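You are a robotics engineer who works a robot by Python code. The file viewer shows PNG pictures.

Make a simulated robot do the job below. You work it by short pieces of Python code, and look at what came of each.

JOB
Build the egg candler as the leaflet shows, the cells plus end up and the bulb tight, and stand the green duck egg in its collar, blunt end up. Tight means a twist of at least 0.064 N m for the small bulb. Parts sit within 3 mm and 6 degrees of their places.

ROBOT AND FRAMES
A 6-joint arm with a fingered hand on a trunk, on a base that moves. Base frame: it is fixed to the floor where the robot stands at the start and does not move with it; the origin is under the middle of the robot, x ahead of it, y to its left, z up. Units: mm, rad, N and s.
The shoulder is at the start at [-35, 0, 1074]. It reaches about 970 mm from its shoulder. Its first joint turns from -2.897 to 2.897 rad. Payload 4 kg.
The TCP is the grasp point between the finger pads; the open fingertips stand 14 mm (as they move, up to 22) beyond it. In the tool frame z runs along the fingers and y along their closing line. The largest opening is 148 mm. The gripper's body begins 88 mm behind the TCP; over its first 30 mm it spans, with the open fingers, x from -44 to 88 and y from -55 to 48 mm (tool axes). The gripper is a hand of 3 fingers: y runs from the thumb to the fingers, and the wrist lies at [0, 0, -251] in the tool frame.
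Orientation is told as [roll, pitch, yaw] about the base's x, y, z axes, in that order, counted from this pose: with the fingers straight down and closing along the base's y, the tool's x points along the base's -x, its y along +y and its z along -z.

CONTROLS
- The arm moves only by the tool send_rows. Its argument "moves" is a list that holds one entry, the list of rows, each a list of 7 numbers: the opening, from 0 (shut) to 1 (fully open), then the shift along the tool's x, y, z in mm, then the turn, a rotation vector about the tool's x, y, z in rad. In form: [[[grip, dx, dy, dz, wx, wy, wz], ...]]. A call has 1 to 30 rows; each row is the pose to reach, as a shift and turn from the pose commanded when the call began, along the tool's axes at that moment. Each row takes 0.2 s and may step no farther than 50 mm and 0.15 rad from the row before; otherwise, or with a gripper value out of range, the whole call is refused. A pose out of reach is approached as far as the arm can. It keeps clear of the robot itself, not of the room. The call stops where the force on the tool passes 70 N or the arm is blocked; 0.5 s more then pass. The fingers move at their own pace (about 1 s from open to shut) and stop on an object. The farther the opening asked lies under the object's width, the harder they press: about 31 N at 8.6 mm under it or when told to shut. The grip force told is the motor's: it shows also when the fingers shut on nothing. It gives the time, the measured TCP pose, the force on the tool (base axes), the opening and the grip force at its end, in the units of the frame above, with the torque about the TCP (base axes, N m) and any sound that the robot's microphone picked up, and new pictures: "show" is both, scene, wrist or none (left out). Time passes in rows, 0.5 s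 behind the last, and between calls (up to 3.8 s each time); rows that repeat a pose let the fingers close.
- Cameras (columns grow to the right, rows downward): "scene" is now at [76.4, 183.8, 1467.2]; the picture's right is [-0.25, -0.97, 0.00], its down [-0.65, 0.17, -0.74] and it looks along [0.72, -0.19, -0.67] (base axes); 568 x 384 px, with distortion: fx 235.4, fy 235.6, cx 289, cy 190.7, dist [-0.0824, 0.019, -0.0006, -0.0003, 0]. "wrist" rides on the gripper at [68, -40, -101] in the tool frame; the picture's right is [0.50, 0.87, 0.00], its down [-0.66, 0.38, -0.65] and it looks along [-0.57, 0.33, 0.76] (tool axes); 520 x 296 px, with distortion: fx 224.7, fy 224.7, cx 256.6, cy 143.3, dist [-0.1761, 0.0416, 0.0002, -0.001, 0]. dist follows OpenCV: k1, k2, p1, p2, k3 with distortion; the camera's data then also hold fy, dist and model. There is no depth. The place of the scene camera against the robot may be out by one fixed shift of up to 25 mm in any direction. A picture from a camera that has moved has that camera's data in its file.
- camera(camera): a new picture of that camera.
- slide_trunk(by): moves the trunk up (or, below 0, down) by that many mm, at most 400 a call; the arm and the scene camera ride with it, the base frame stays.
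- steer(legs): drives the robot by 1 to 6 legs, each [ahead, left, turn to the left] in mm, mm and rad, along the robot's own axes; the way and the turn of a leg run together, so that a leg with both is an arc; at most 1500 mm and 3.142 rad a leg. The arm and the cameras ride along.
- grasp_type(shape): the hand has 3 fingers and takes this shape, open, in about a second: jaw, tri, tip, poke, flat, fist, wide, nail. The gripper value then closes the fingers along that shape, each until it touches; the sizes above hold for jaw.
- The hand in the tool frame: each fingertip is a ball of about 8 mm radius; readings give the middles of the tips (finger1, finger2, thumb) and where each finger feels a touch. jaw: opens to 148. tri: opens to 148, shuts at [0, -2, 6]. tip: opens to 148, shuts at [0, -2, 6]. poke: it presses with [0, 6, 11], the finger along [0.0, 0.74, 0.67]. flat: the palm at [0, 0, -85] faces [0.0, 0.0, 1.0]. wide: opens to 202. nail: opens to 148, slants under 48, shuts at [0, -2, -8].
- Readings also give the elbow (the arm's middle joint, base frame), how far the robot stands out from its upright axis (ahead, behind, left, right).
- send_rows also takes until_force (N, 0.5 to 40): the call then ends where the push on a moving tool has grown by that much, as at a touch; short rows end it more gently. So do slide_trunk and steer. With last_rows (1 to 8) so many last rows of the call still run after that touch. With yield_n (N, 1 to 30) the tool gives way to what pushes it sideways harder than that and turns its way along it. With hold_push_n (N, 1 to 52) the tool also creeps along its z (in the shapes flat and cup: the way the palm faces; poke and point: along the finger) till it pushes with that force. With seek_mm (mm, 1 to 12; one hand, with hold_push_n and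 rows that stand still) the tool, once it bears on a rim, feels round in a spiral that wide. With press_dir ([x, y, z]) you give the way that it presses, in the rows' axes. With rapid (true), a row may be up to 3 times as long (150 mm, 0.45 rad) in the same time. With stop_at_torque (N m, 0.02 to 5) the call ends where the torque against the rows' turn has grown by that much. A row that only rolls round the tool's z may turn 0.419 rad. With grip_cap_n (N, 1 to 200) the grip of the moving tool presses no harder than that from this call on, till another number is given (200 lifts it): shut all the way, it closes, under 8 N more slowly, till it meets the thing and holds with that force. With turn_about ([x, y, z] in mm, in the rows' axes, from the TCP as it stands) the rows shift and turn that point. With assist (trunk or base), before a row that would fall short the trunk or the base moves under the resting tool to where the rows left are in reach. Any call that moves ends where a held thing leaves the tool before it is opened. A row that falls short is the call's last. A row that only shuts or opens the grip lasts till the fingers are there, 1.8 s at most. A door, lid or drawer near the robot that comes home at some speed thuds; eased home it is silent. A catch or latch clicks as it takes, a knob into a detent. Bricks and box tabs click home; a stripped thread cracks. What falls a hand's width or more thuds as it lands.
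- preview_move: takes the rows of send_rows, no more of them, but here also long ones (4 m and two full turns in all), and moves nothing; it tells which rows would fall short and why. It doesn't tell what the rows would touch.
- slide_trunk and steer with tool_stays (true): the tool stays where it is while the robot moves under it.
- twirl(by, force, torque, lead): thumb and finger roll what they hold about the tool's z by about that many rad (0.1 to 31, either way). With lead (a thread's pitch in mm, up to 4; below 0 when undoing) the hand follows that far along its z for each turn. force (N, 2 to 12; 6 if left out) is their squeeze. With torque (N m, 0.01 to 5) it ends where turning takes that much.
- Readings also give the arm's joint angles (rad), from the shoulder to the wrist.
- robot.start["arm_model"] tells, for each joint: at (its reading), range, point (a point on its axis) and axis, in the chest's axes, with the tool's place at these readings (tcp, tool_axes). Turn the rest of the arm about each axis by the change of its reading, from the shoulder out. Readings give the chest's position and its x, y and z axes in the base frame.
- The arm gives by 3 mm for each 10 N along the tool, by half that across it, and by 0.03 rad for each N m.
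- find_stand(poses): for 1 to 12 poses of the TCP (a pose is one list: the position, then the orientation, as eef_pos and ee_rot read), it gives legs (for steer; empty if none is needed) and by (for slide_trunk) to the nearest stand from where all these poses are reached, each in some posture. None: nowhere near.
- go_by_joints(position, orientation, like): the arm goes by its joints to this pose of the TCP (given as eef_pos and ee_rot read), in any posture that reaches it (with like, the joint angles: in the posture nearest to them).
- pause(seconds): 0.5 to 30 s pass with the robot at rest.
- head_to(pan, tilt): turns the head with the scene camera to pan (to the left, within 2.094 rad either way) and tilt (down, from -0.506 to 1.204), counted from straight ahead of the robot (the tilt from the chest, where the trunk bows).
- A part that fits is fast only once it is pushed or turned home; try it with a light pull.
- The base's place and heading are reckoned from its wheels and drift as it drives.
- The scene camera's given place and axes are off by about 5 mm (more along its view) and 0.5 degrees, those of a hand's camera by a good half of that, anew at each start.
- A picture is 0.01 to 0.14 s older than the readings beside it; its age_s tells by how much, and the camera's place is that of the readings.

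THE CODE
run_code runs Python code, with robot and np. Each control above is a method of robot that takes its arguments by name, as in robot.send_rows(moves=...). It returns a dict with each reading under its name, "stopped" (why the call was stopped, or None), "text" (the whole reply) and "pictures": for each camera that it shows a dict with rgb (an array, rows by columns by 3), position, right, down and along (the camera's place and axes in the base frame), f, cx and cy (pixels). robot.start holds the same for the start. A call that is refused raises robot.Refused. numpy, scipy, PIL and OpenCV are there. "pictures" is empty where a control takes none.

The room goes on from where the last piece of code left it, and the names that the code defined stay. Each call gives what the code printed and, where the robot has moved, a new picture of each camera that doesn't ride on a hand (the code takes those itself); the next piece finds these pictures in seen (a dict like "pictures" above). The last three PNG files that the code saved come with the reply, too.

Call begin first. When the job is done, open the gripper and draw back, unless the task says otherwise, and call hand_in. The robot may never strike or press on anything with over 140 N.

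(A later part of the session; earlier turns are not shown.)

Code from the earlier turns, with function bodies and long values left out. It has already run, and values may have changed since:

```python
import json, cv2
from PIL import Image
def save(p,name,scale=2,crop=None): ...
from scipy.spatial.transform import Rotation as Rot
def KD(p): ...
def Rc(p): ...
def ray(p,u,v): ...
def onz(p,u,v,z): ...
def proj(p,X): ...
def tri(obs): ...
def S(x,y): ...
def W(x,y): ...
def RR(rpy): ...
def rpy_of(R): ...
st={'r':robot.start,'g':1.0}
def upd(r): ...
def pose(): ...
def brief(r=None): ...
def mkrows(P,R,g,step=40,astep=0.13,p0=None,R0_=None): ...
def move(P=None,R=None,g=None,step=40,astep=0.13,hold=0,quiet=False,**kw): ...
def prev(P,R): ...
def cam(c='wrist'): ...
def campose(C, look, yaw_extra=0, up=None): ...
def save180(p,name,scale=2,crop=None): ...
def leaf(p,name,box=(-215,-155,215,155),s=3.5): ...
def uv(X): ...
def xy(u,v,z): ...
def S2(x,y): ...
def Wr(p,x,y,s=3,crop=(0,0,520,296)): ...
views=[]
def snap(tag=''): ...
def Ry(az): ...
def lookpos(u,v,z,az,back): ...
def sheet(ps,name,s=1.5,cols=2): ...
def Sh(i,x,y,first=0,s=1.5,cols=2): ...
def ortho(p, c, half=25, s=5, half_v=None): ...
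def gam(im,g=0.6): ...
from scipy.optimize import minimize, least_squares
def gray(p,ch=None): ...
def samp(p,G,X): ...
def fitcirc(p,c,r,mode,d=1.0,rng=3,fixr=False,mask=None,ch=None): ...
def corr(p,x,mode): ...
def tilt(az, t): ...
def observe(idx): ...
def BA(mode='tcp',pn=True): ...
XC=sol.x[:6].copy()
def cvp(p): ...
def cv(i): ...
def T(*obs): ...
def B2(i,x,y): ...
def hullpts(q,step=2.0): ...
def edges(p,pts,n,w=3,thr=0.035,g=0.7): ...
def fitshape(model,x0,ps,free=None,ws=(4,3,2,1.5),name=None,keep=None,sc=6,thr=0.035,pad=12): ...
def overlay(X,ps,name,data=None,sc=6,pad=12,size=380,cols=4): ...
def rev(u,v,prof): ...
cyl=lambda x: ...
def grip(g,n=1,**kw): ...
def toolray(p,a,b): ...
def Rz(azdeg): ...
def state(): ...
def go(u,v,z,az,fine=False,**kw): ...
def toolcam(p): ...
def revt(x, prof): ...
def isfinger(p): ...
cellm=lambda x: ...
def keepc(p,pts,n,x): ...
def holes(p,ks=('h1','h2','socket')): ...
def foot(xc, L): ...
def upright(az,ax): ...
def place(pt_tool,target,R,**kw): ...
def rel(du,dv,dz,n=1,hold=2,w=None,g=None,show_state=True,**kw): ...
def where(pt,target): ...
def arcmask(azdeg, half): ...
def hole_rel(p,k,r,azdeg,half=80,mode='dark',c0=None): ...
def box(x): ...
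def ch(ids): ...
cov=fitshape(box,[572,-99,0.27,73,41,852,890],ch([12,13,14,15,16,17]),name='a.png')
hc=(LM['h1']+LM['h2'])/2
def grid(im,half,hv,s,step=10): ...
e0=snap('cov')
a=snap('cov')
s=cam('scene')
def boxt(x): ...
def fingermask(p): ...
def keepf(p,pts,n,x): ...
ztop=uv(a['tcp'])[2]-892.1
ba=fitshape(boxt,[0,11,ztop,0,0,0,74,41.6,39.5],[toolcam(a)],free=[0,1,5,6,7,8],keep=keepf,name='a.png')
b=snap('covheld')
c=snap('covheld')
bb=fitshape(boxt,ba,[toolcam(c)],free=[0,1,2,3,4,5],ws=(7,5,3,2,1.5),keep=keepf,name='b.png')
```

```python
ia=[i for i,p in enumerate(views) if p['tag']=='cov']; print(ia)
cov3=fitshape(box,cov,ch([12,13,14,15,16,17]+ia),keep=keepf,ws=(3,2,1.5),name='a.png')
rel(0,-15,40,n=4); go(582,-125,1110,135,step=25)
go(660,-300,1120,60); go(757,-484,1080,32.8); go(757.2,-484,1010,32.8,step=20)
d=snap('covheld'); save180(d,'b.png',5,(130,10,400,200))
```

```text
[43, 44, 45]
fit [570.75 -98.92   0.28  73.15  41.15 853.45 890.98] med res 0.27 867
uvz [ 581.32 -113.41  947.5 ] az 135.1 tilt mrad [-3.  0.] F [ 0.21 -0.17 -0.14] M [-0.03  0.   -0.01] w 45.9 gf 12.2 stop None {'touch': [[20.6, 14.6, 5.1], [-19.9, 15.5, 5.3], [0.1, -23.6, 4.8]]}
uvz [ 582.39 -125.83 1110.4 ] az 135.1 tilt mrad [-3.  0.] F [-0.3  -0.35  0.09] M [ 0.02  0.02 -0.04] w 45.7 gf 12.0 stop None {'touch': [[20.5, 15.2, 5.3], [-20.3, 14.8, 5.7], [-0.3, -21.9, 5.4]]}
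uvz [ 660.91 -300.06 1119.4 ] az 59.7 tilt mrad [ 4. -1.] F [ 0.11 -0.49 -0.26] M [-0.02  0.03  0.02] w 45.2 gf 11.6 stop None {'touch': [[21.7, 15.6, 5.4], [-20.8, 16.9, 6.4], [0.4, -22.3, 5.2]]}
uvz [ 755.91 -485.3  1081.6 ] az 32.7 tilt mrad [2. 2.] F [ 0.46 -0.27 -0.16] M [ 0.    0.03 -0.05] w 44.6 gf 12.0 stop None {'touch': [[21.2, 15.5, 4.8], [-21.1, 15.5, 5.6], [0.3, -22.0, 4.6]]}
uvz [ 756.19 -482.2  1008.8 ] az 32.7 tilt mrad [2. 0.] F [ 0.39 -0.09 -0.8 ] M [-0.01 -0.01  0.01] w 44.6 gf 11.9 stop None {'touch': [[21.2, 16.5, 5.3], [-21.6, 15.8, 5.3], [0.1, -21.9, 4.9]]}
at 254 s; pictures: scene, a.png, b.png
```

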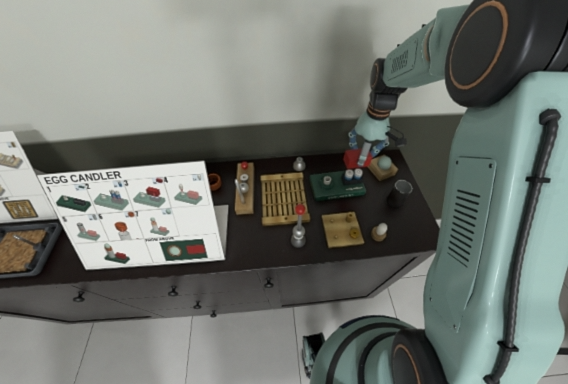

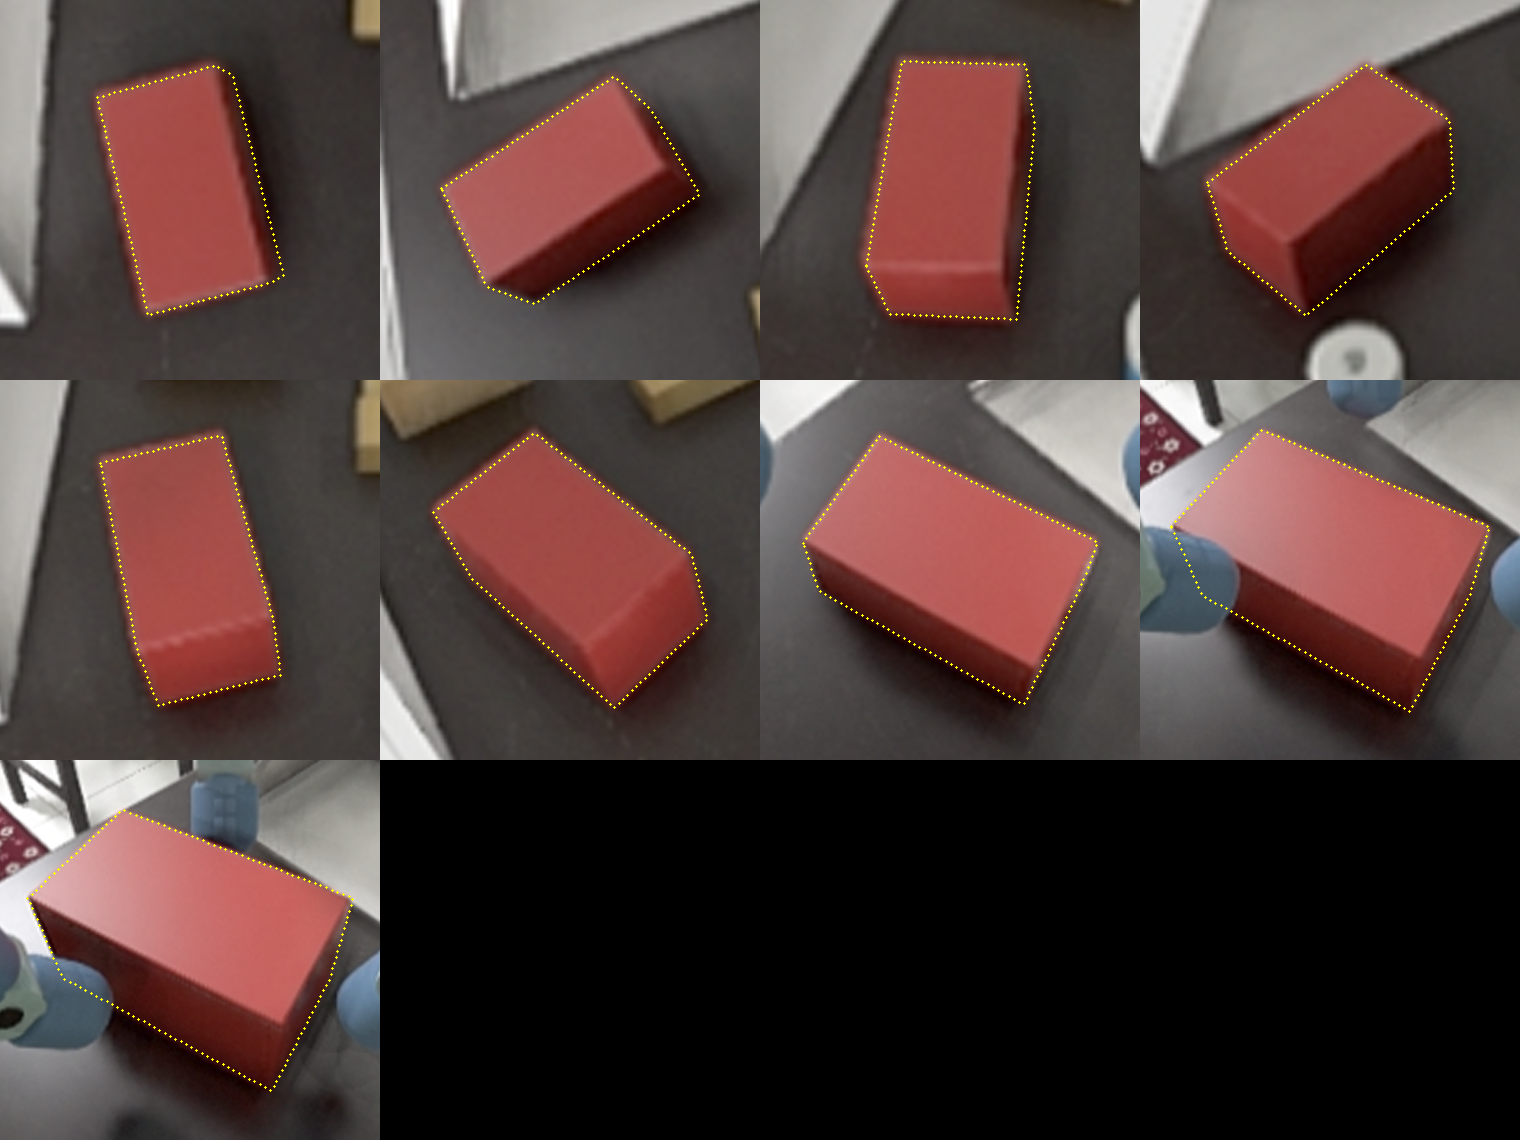

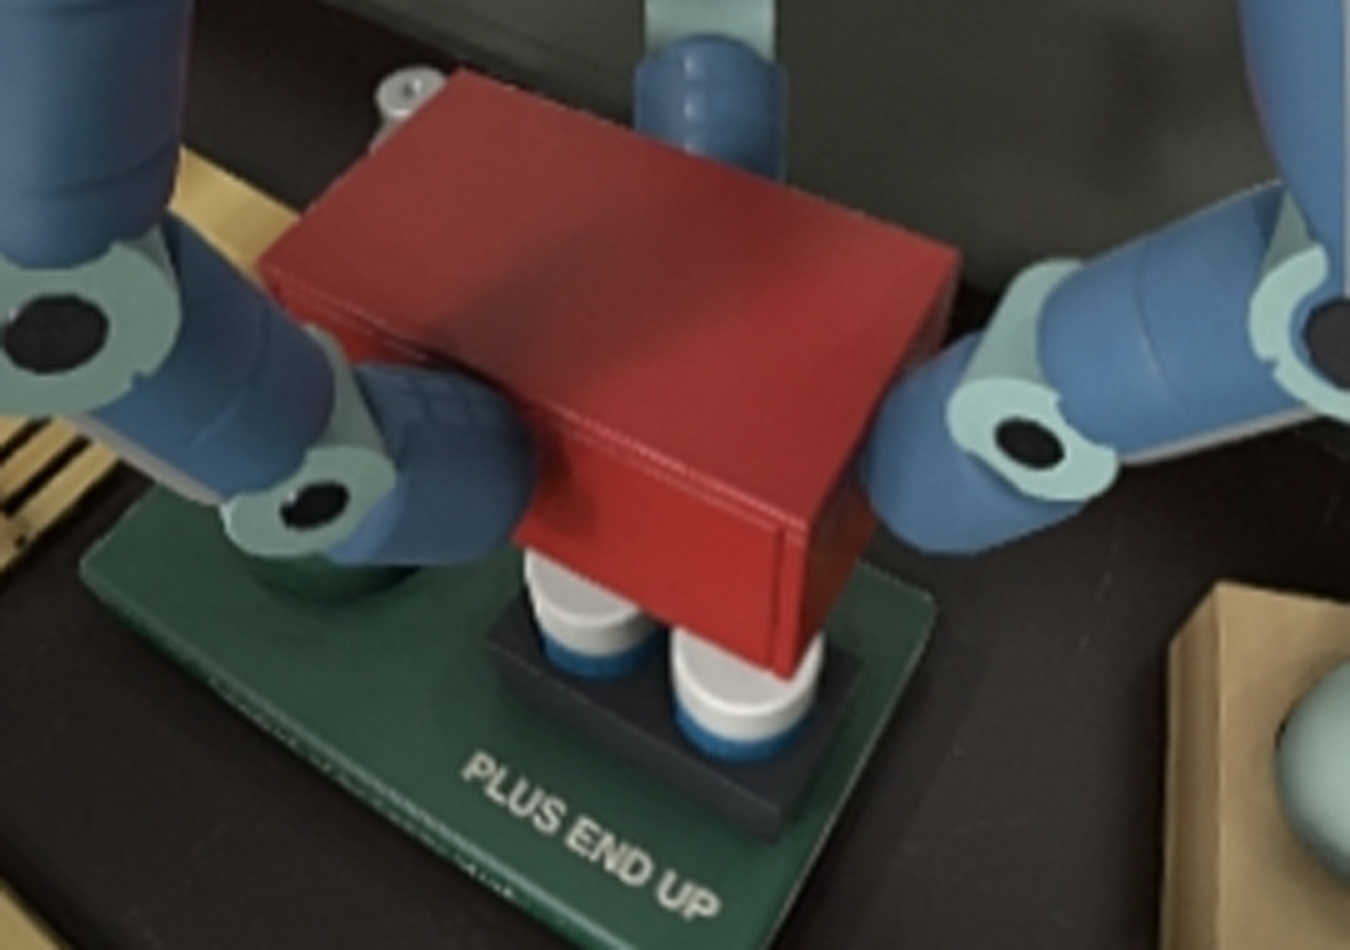

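```python
def fitsegs(model,x0,p,segs,free,ws=(4,2.5,1.5,1.5),thr=0.02,prior=None):
    # segs: (i,j,t0,t1) on corners of model(x)
    x=np.array(x0,float)
    def P3(z):
        C=model(z); return [C[i]+np.linspace(t0,t1,max(3,int((t1-t0)*np.linalg.norm(C0[j]-C0[i])/1.0)))[:,None]*(C[j]-C[i]) for i,j,t0,t1 in segs]
    C0=model(x)
    for w_ in ws:
        E=[];N=[];OK=[]
        for X in P3(x):
            q=proj(p,X); t=np.gradient(q,axis=0); t/=np.linalg.norm(t,axis=1)[:,None]; n=np.c_[t[:,1],-t[:,0]]
            e,ok,m=edges(p,q,n,w_,thr); E.append(e);N.append(n);OK.append(ok)
        E=np.vstack(E);N=np.vstack(N);OK=np.concatenate(OK)
        def res(y):
            z=x.copy();z[free]=y; r=(((proj(p,np.vstack(P3(z)))-E)*N).sum(1))[OK]
            return r if prior is None else np.r_[r,prior(z)]
        s=least_squares(res,x[free],loss='cauchy',f_scale=0.4,x_scale='jac'); x[free]=s.x
    print('segfit',x[:3],x[3:6]*1000,x[6:],'med',np.median(np.abs(s.fun)).round(2),OK.sum(),len(OK)); return x,np.vstack(P3(x))
def draw(p,Xs,name,s=5,crop=(130,10,400,200)):
    im=p['rgb'][crop[1]:crop[3],crop[0]:crop[2]][::-1,::-1]; im=cv2.resize(gam(im,0.75),None,fx=s,fy=s,interpolation=cv2.INTER_CUBIC)
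    for (q,X,col) in Xs:
        for a_,b_ in proj(q,X): cv2.circle(im,(int(round((crop[2]-1-a_+.5)*s-.5)),int(round((crop[3]-1-b_+.5)*s-.5))),1,col,-1)
    Image.fromarray(im).save(name)
# corner index in boxt: i(x) *4 + j(y)*2 + k(bottom)
crop=(130,10,400,200); tc=toolcam(d)
pts={2:(460,69),0:(960,253),4:(806,523),6:(258,267),5:(790,680)}
dims=[73.1,41.1,38.5]
s=least_squares(lambda y:np.concatenate([proj(tc,boxt(np.r_[y,dims])[k])[0]-Wr(d,*v,5,crop)[1:] for k,v in pts.items()]),[0,13,-4,0,0,0],x_scale=[1,1,1,.02,.02,.02]); print(s.x,s.fun)
csegs=[(2,0,.04,.96),(2,6,.04,.96),(4,5,.1,.9),(5,7,.03,.45),(0,4,.05,.95),(4,6,.03,.45),(4,6,.8,.97),(5,1,.05,.5)]
bb,Xs=fitsegs(boxt,np.r_[s.x,dims],tc,csegs,[0,1,2,3,4,5,8],ws=(2,1.5,1.2))
hold0=np.array([757.8,-472.5,np.radians(92.8),66,34,878,903.8])
draw(d,[(tc,Xs,(255,255,0)),(corr(d,XC,'tcp'),box(hold0),(0,255,255))],'a.png')
```

```text
[-0.2  15.65 -3.52  0.02  0.   -0.02] [-0.32 -0.74  0.28  0.4  -0.15 -0.61  0.34  0.66 -0.16  0.32]
segfit [-0.2  15.48 -4.34] [ 16.54  11.   -23.01] [73.1  41.1  39.93] med 0.15 223 260
at 254 s; pictures: a.png
```

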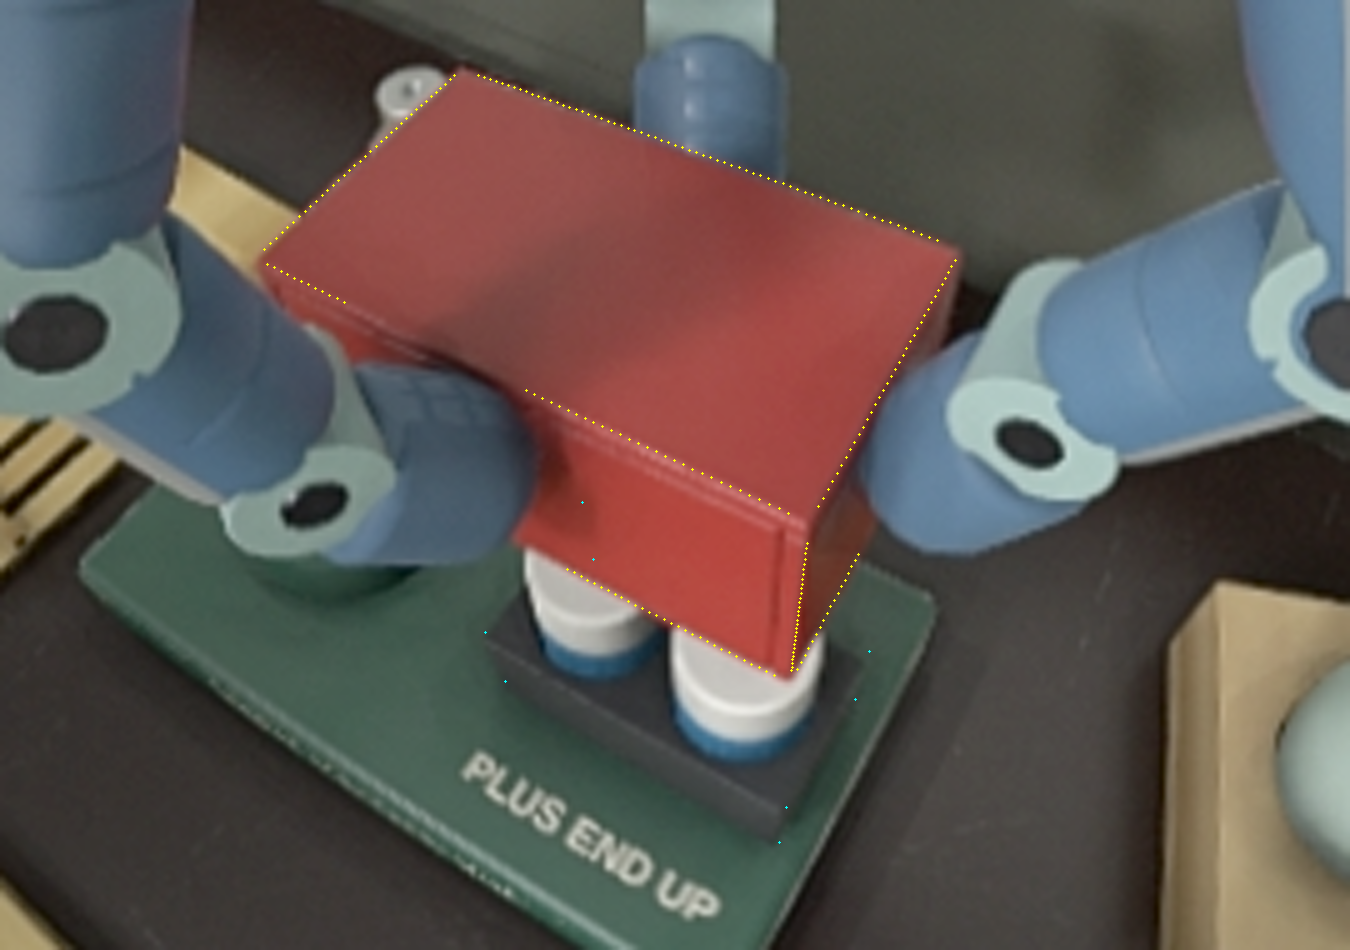

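```python
def covfoot(bb):
    Rv=Rot.from_rotvec(bb[3:6]).as_matrix(); return bb[:3]+Rv@[0,0,bb[8]],Rv
ft,Rv=covfoot(bb); Rcv=Rz(32.8)@Rv.T; print(ft)
place(ft,hc+[0,0,34],Rcv,step=10,until_force=3)
er=where(ft,hc)
rel(-er[0],-er[1],-er[2]+6,n=8,until_force=2); where(ft,hc)
d=snap('covheld'); tc=toolcam(d)
bb,Xs=fitsegs(boxt,bb,tc,csegs,[0,1,2,3,4,5],ws=(2,1.5,1.2)); ft,Rv=covfoot(bb); print(ft)
def wire(C,pairs): return np.vstack([C[i]+np.linspace(0,1,30)[:,None]*(C[j]-C[i]) for i,j in pairs])
draw(d,[(tc,Xs,(255,255,0)),(corr(d,XC,'tcp'),wire(box(hold0),[(1,3),(3,7),(7,5),(5,1),(2,3),(2,6),(0,2)]),(0,255,255))],'a.png')
```

```text
[ 0.23 14.82 35.58]
uvz [ 758.67 -488.97  973.5 ] az 31.6 tilt mrad [ 4. 11.] F [ 0.18 -0.3  -0.18] M [ 0.05 -0.02  0.01] w 43.7 gf 11.7 stop None {'touch': [[21.2, 16.3, 5.4], [-20.2, 16.1, 5.0], [0.3, -21.8, 5.9]]}
   point at [ 758.15 -473.78  938.08] err [ 0.35 -1.26  0.3 ]
   err [ 0.35 -1.26 34.3 ]
uvz [ 758.85 -487.18  945.9 ] az 31.7 tilt mrad [ 4. 18.] F [ 0.08 -0.18  0.09] M [ 0.04 -0.01 -0.02] w 43.6 gf 11.9 stop None {'touch': [[20.9, 16.2, 4.3], [-19.4, 15.9, 4.8], [-0.4, -22.3, 6.6]]}
   err [0.55 0.79 6.8 ]
segfit [ 0.94 15.1  -5.16] [  5.51  -3.01 -25.63] [73.1  41.1  39.93] med 0.13 242 261
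[ 0.82 14.88 34.77]
at 258 s; pictures: scene, a.png
```

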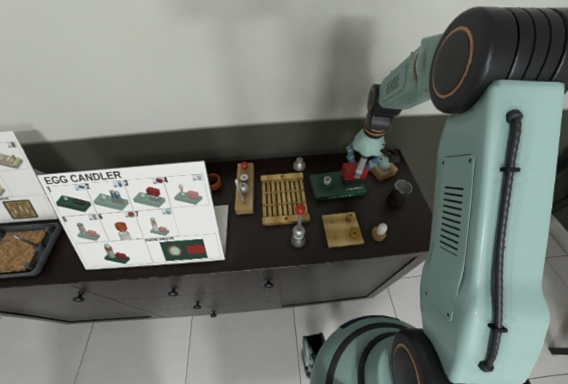

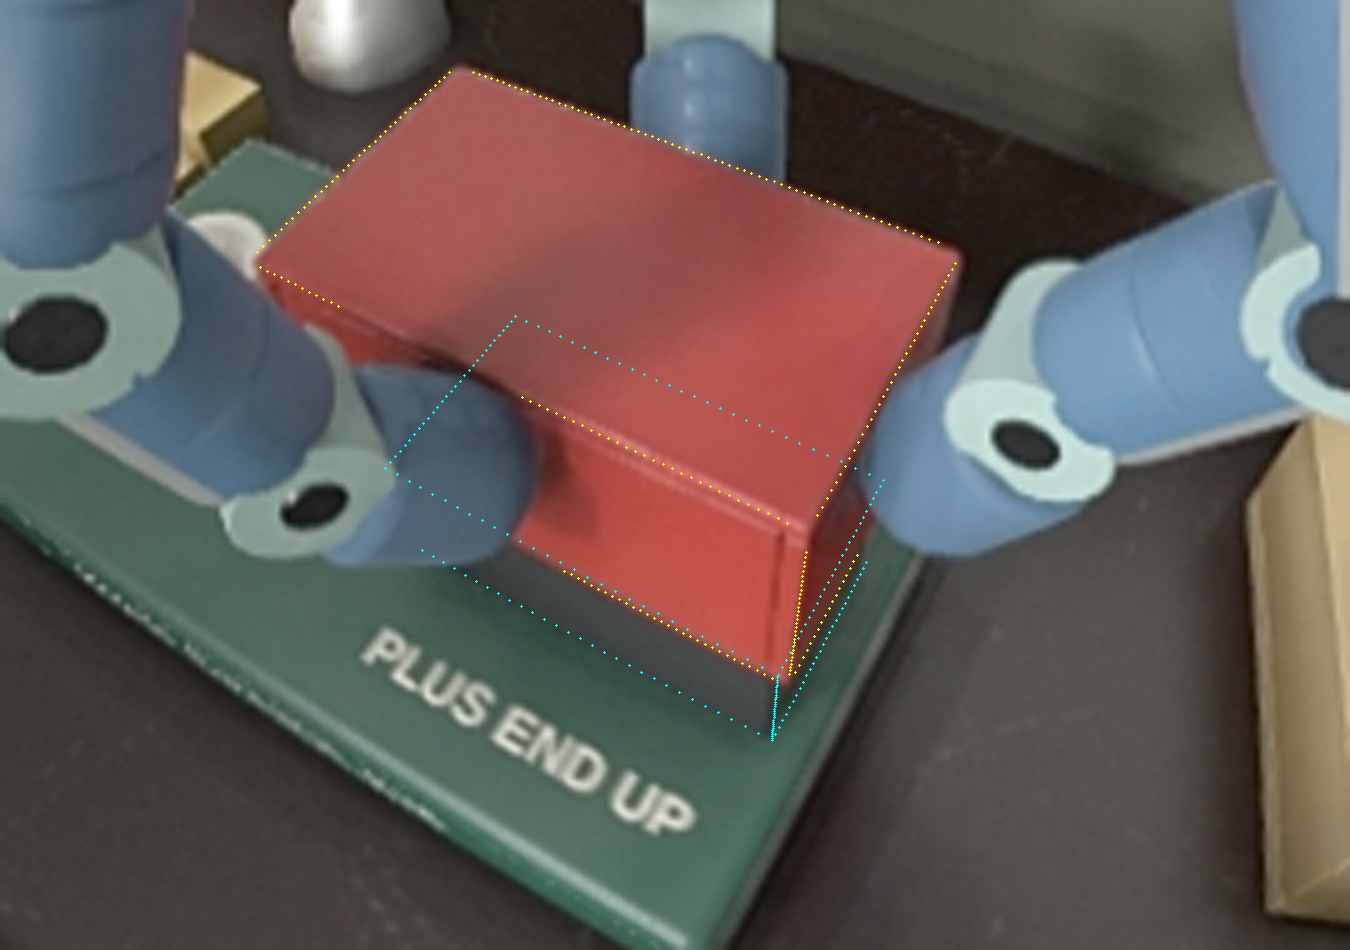

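```python
er=where(ft,hc)
rel(-er[0],-er[1],-4,n=3,until_force=2); er=where(ft,hc)
r=rel(-er[0]*.5,-er[1]*.5,-10,n=10,until_force=2); er=where(ft,hc)
d=snap('covheld'); tc=toolcam(d)
bb,Xs=fitsegs(boxt,bb,tc,csegs,[0,1,2,3,4,5],ws=(2,1.5,1.2)); print(covfoot(bb)[0])
draw(d,[(tc,Xs,(255,255,0)),(corr(d,XC,'tcp'),wire(box(hold0),[(1,3),(3,7),(7,5),(5,1),(2,3),(2,6),(0,2)]),(0,255,255))],'a.png')
```

```text
err [-0.04  0.82  7.61]
uvz [ 759.51 -487.49  941.8 ] az 31.7 tilt mrad [ 4. 18.] F [ 0.26 -0.56  0.08] M [-0.01  0.01 -0.02] w 43.6 gf 11.9 stop None {'touch': [[20.7, 15.8, 5.2], [-20.1, 16.1, 4.3], [-0.1, -21.8, 5.8]]}
   err [0.62 0.51 3.51]
uvz [ 759.44 -488.59  931.1 ] az 31.7 tilt mrad [ 4. 18.] F [-0.51  0.18 -0.38] M [0.01 0.02 0.01] w 43.5 gf 12.1 stop None {'touch': [[21.0, 15.8, 5.4], [-20.8, 16.1, 5.5], [0.2, -22.5, 5.8]]}
   err [ 0.54 -0.59 -7.19]
segfit [ 1.03 15.19 -5.15] [  3.27  -5.07 -27.17] [73.1  41.1  39.93] med 0.14 232 261
[ 0.83 15.06 34.78]
at 262 s; pictures: scene, a.png
```

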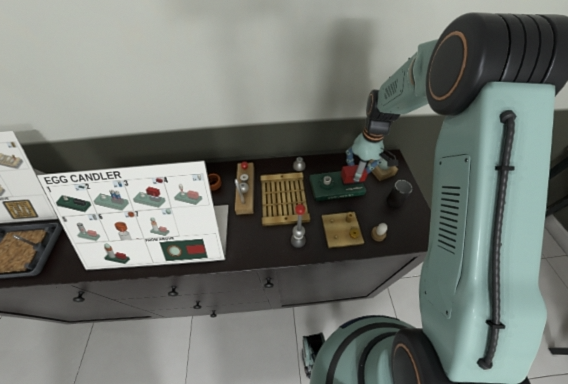

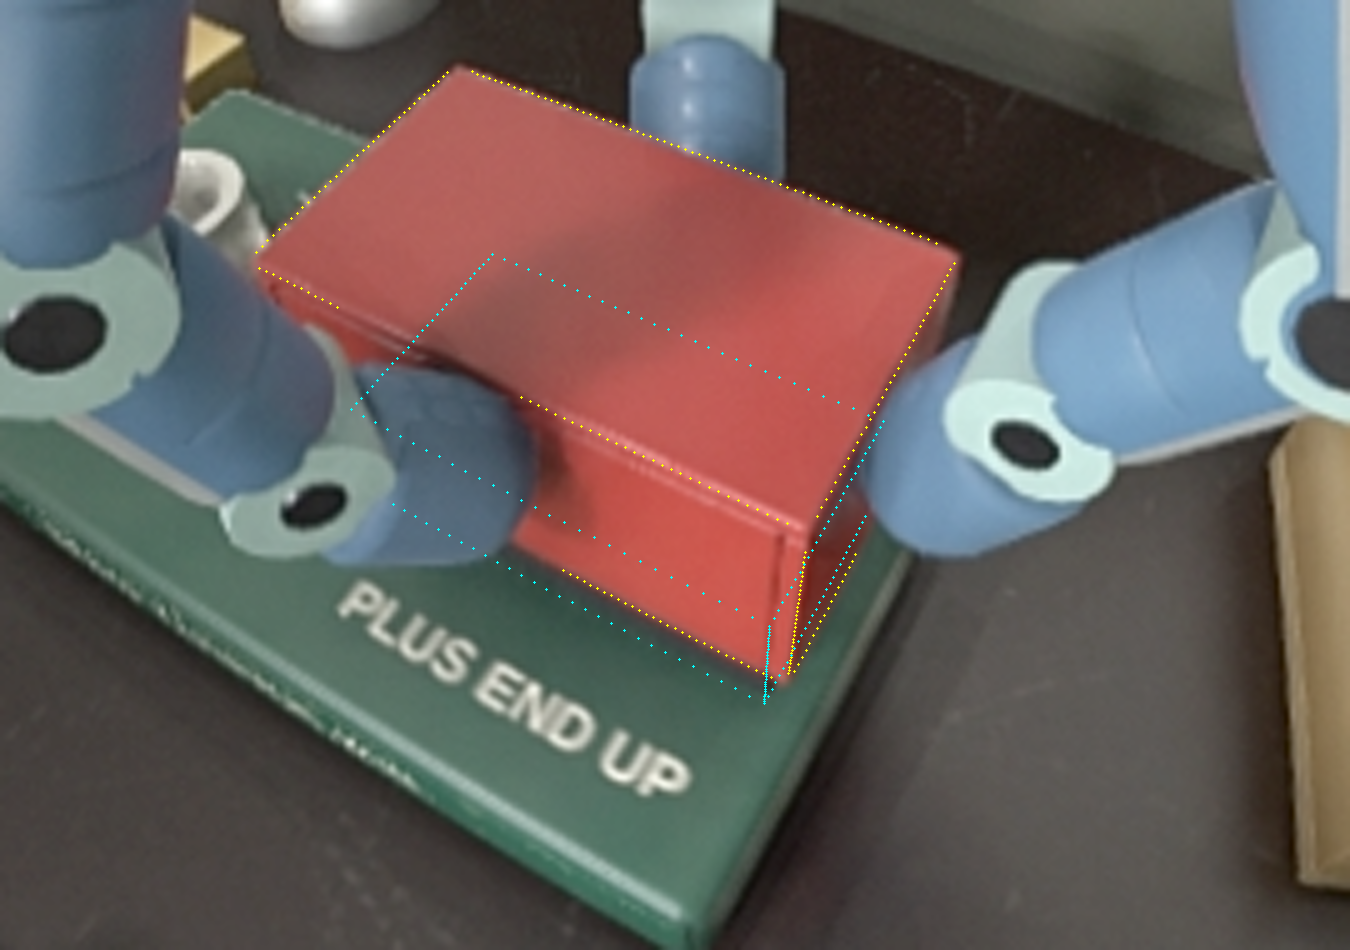

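```python
r=rel(0,0.3,-14,n=14,until_force=3); er=where(ft,hc)
d=snap('covheld'); tc=toolcam(d)
bb,Xs=fitsegs(boxt,bb,tc,csegs,[0,1,2,3,4,5],ws=(2,1.5,1.2)); ft=covfoot(bb)[0]; where(ft,hc); where(bb[:3],hc*[1,1,0])
draw(d,[(tc,Xs,(255,255,0)),(corr(d,XC,'tcp'),wire(box(hold0),[(1,3),(3,7),(7,5),(5,1),(2,3),(2,6),(0,2)]),(0,255,255))],'a.png')
```

```text
uvz [ 760.36 -488.53  926.6 ] az 31.7 tilt mrad [ 4. 18.] F [0.34 0.25 3.9 ] M [0.06 0.03 0.02] w 44.6 gf 11.6 stop stopped in row 9: the force on the tool changed by as much as was asked; the commanded pose now lies on the row's line, as far along as the tool got {'touch': [[21.5, 17.1, 4.7], [-20.9, 16.5, 4.9], [0.3, -20.9, 5.5]], 'heard': 'snap', 'stopped in row 9': "the force on the tool changed by as much as was asked; the commanded pose now lies on the row's line, as far along as the tool got"}
   err [  1.46  -0.53 -11.69]
segfit [ 0.88 16.1  -5.4 ] [ 22.56   0.59 -26.64] [73.1  41.1  39.93] med 0.12 237 261
   err [  1.38  -0.22 -11.43]
   err [  1.19  -0.04 932.29]
at 264 s; pictures: scene, a.png
```

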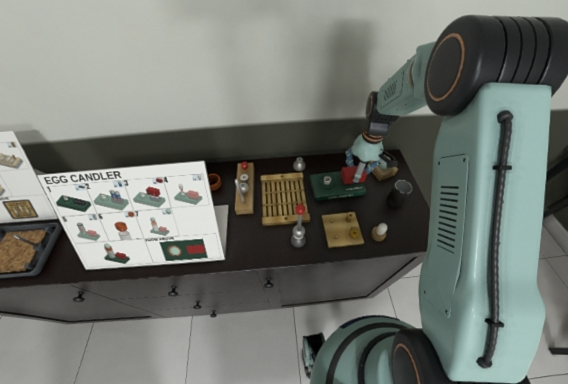

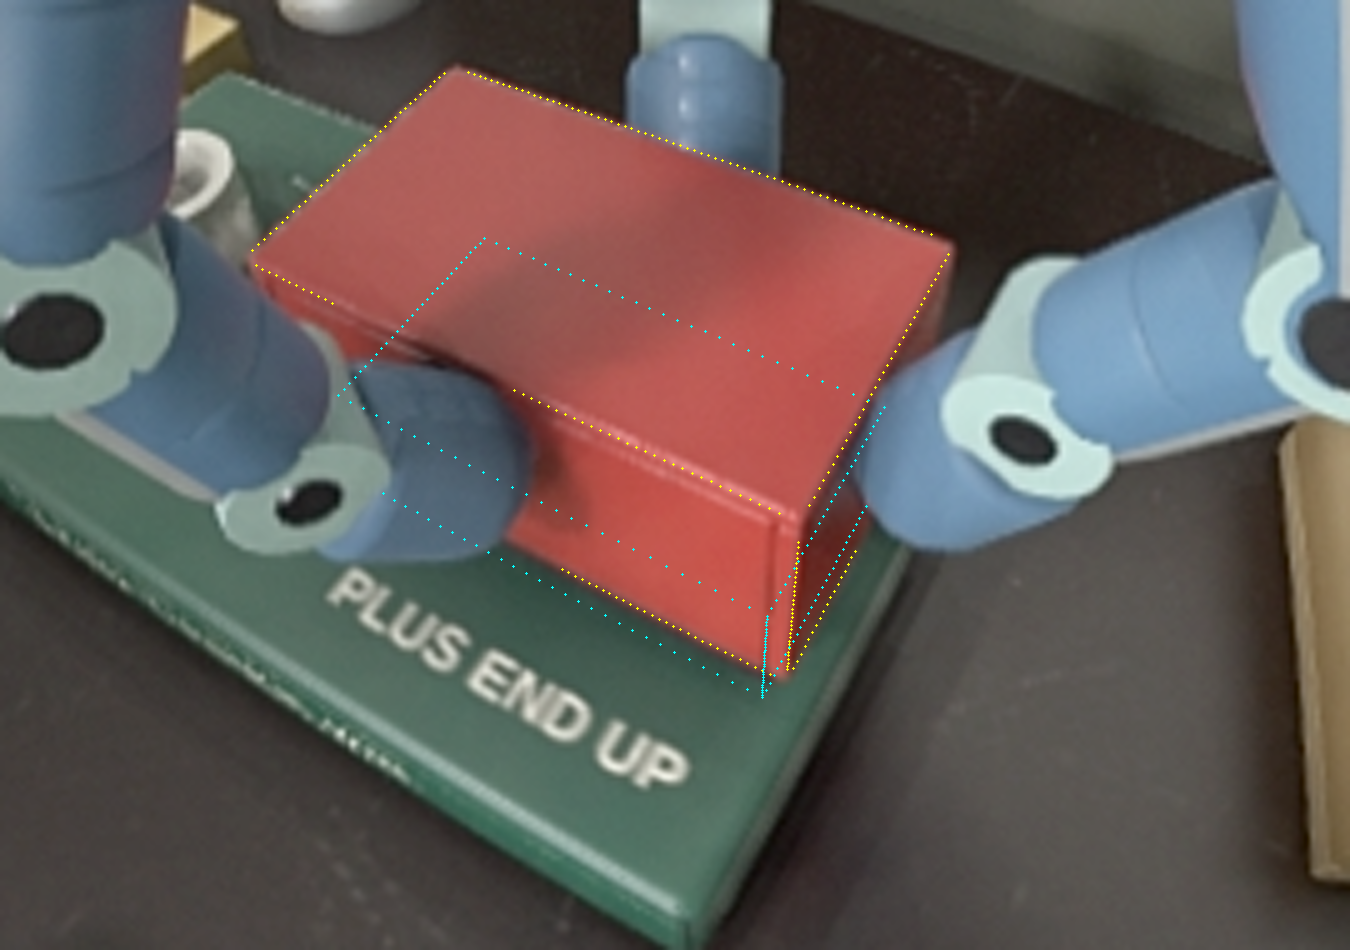

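```python
r=rel(0,0,4,n=8,until_force=6)
d=snap('covheld'); bb,Xs=fitsegs(boxt,bb,toolcam(d),csegs,[0,1,2,3,4,5],ws=(3,2,1.5,1.2)); where(bb[:3],hc*[1,1,0])
```

```text
uvz [ 760.47 -488.45  927.1 ] az 31.7 tilt mrad [ 4. 18.] F [-0.44 -0.33 -6.1 ] M [-0.03  0.01  0.03] w 44.6 gf 12.1 stop stopped in row 10: the force on the tool changed by as much as was asked; the commanded pose now lies on the row's line, as far along as the tool got {'touch': [[21.5, 17.4, 5.1], [-20.1, 15.5, 6.1], [-0.3, -21.1, 4.6]], 'stopped in row 10': "the force on the tool changed by as much as was asked; the commanded pose now lies on the row's line, as far along as the tool got"}
segfit [ 0.96 16.   -4.87] [ 19.4   -0.39 -27.96] [73.1  41.1  39.93] med 0.13 239 261
   err [  1.22  -0.06 932.25]
at 267 s; pictures: scene
```

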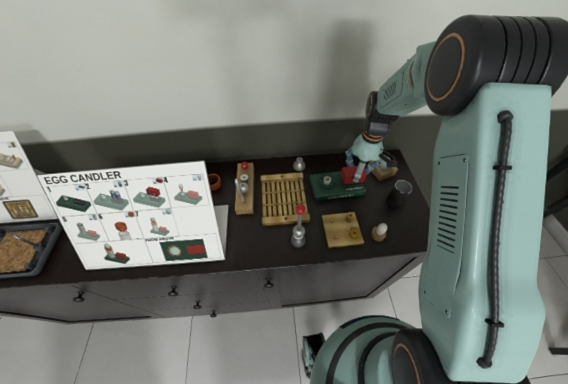

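```python
rel(0,0,-1.5,n=2)
grip(0.43,3); rel(0,0,45,n=4)
go(680,-490,1020,10)
upd(robot.grasp_type(shape='wide')); st['g']=1
n0=len(views); print(n0)
for u,v,z,az,t in [(690,-450,1000,0,0),(520,-520,985,0,0),(470,-545,950,20,-0.15),(540,-590,975,70,0)]:
    go(u,v,z,tilt(np.radians(az),t)); snap('bulb')
sheet(views[n0:n0+4],'a.png')
```

```text
uvz [ 760.37 -488.43  926.7 ] az 31.7 tilt mrad [ 4. 17.] F [-0.25 -0.11  1.65] M [0.05 0.04 0.04] w 44.9 gf 12.0 stop None {'touch': [[20.6, 17.0, 4.8], [-20.7, 15.8, 4.6], [-0.4, -21.5, 4.4]]}
uvz [ 759.28 -487.05  970.5 ] az 31.7 tilt mrad [ 4. 17.] F [-0.32  0.17  0.43] M [-0.   -0.03 -0.01] w 63.5 gf 0.1 stop None {}
uvz [ 680.39 -492.27 1020.8 ] az 10.1 tilt mrad [2. 0.] F [-0.36  0.09  0.49] M [0.03 0.04 0.01] w 63.5 gf 0.0 stop None {}
53
uvz [ 689.6  -448.78  999.6 ] az -0.1 tilt mrad [-3. -4.] F [ 0.11  0.29 -0.17] M [-0.02  0.   -0.02] w 201.0 gf 0.0 stop None {}
uvz [ 520.11 -520.45  984.5 ] az 0.0 tilt mrad [ 4. -0.] F [-0.42 -0.34  0.15] M [-0.04  0.02  0.  ] w 201.0 gf 0.1 stop None {}
uvz [ 479.8 -541.   957.2] az 16.4 tilt mrad [109.  44.] F [-0.33  0.46  0.3 ] M [-0.04  0.01  0.01] w 201.0 gf 0.0 stop None {'out of reach, approached as far as the arm can': 'row 3 (row 3: joint 3 at its end (1 is at the shoulder); short by 12.0 mm and 0.07 rad)'}
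uvz [ 540.1  -589.83  972.4 ] az 70.0 tilt mrad [2. 3.] F [-0.01 -0.15  0.44] M [ 0.01 -0.01  0.  ] w 201.0 gf 0.1 stop None {}
at 278 s; pictures: scene, a.png
```

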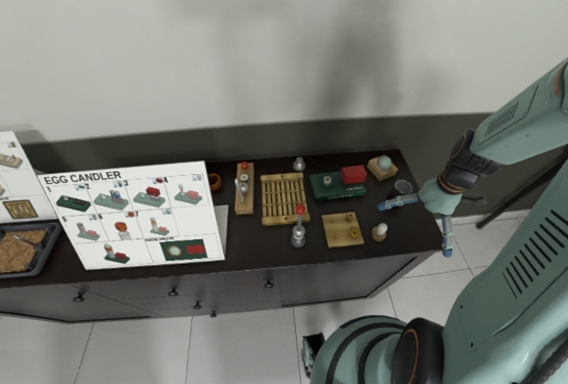

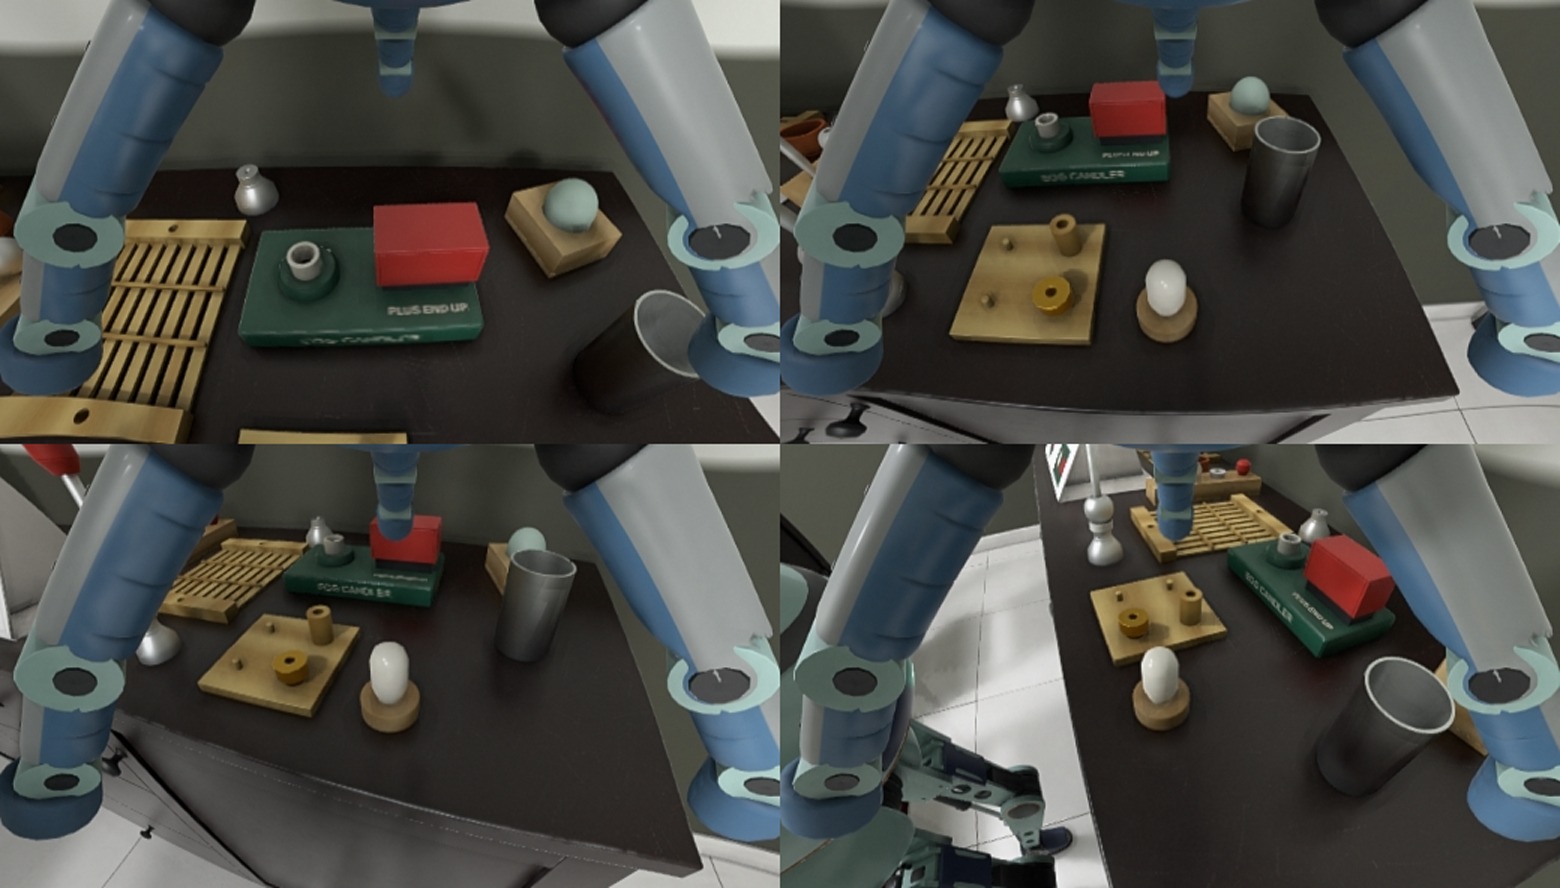

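```python
print(T(Sh(54,1165,278,53),Sh(55,389,662,53),Sh(56,1160,666,53)))
def caps(x): # u,v,r,ztop,dome height,zbottom
    t=np.linspace(0,np.pi/2,12)
    return rev(x[0],x[1],[(x[2]*np.sin(a)+1e-3,x[3]-x[4]*(1-np.cos(a))) for a in t]+[(x[2],x[5])])
def keeptop(zc):
    def f(p,pts,n,x):
        a_=proj(p,[xy(x[0],x[1],x[3]),xy(x[0],x[1],zc)]); d_=a_[0]-a_[1]; return (pts-a_[1])@d_>0
    return f
ids=[54,55,56,40,41,42,38,4]
bulb=fitshape(caps,[556,-513,12,921,12,890],ch(ids),free=[0,1,2,3,4],keep=keeptop(893),name='a.png',pad=22)
stand=fitshape(cyl,[bulb[0],bulb[1],19.5,852,868],ch(ids),name='b.png')
```

```text
(array([ 558.04, -513.95,  899.79]), [1.3, 0.9, 0.5])
fit [ 557.25 -514.03   13.15  914.73   13.81  890.  ] med res 0.26 205
fit [ 557.14 -514.13   21.94  851.94  868.21] med res 0.19 406
at 278 s; pictures: a.png, b.png
```

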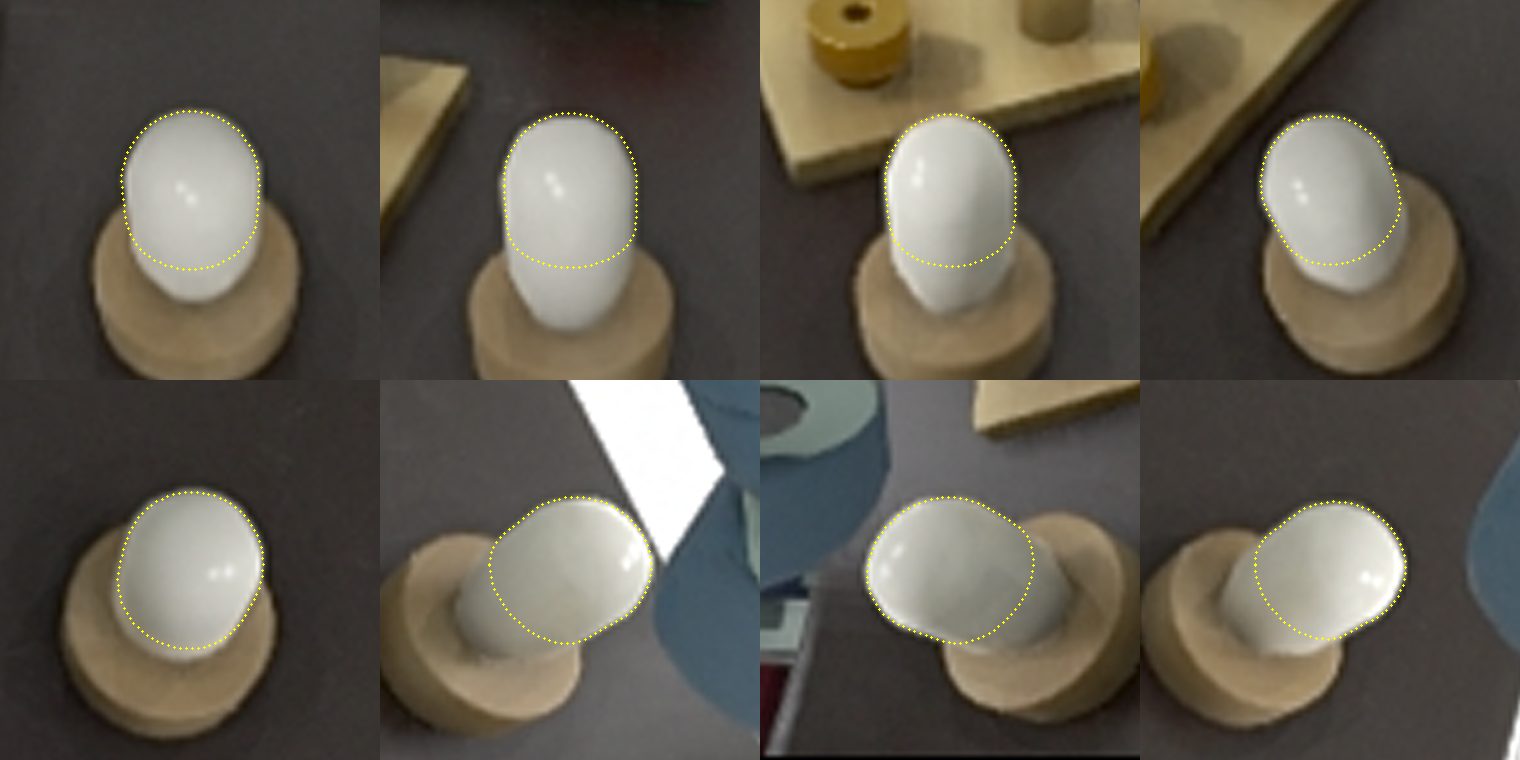

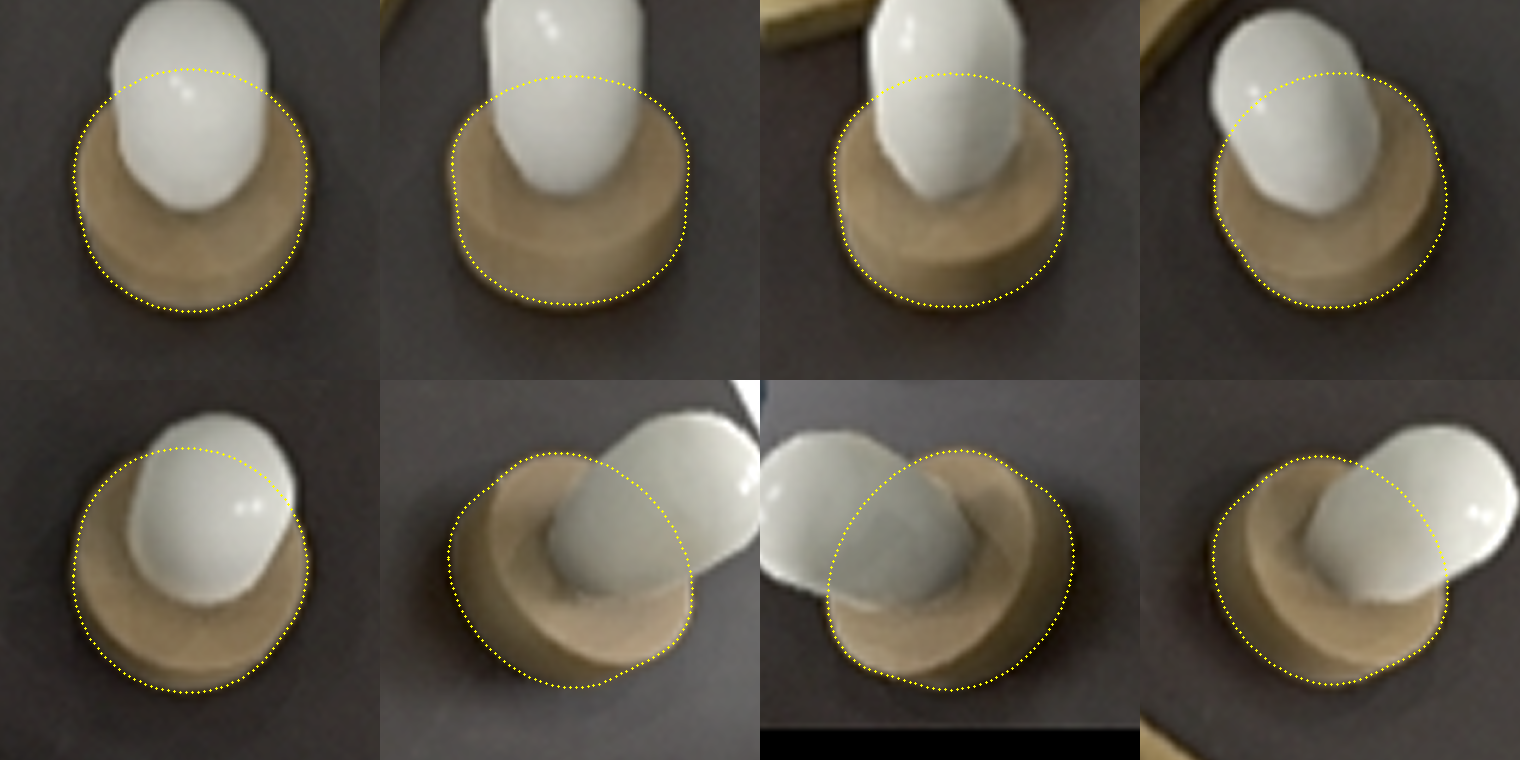

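```python
go(550,-540,1010,70)
upd(robot.grasp_type(shape='tip')); grip(0.29,2)
go(557.2,-514.1,945,70,step=20)
e0=snap('bulb'); x=fitshape(caps,bulb,[cvp(e0)],free=[0,1],keep=keeptop(893))
go(557.2,-514.1,900,70,step=8,until_force=2.5,fine=True)
a=snap('bulb'); x=fitshape(caps,bulb,[cvp(a)],free=[0,1],keep=keeptop(893)); save180(a,'a.png',6,(160,10,360,170))
```

```text
uvz [ 550.23 -539.9  1011.4 ] az 69.7 tilt mrad [-0. -3.] F [-0.21  0.14  0.38] M [ 0.04  0.02 -0.02] w 201.0 gf 0.0 stop None {}
uvz [ 556.09 -514.41  944.5 ] az 70.3 tilt mrad [ 1. -3.] F [ 0.19 -0.01 -0.65] M [0.   0.   0.03] w 43.1 gf 0.1 stop None {}
fit [ 557.19 -514.24   13.15  914.73   13.81  890.  ] med res 0.16 34
uvz [ 556.71 -515.01  899.7 ] az 70.3 tilt mrad [-11.   0.] F [-0.38 -0.18  0.12] M [ 0.01 -0.    0.01] w 43.1 gf 0.1 stop None {}
fit [ 557.12 -513.22   13.15  914.73   13.81  890.  ] med res 0.19 46
at 288 s; pictures: scene, a.png
```

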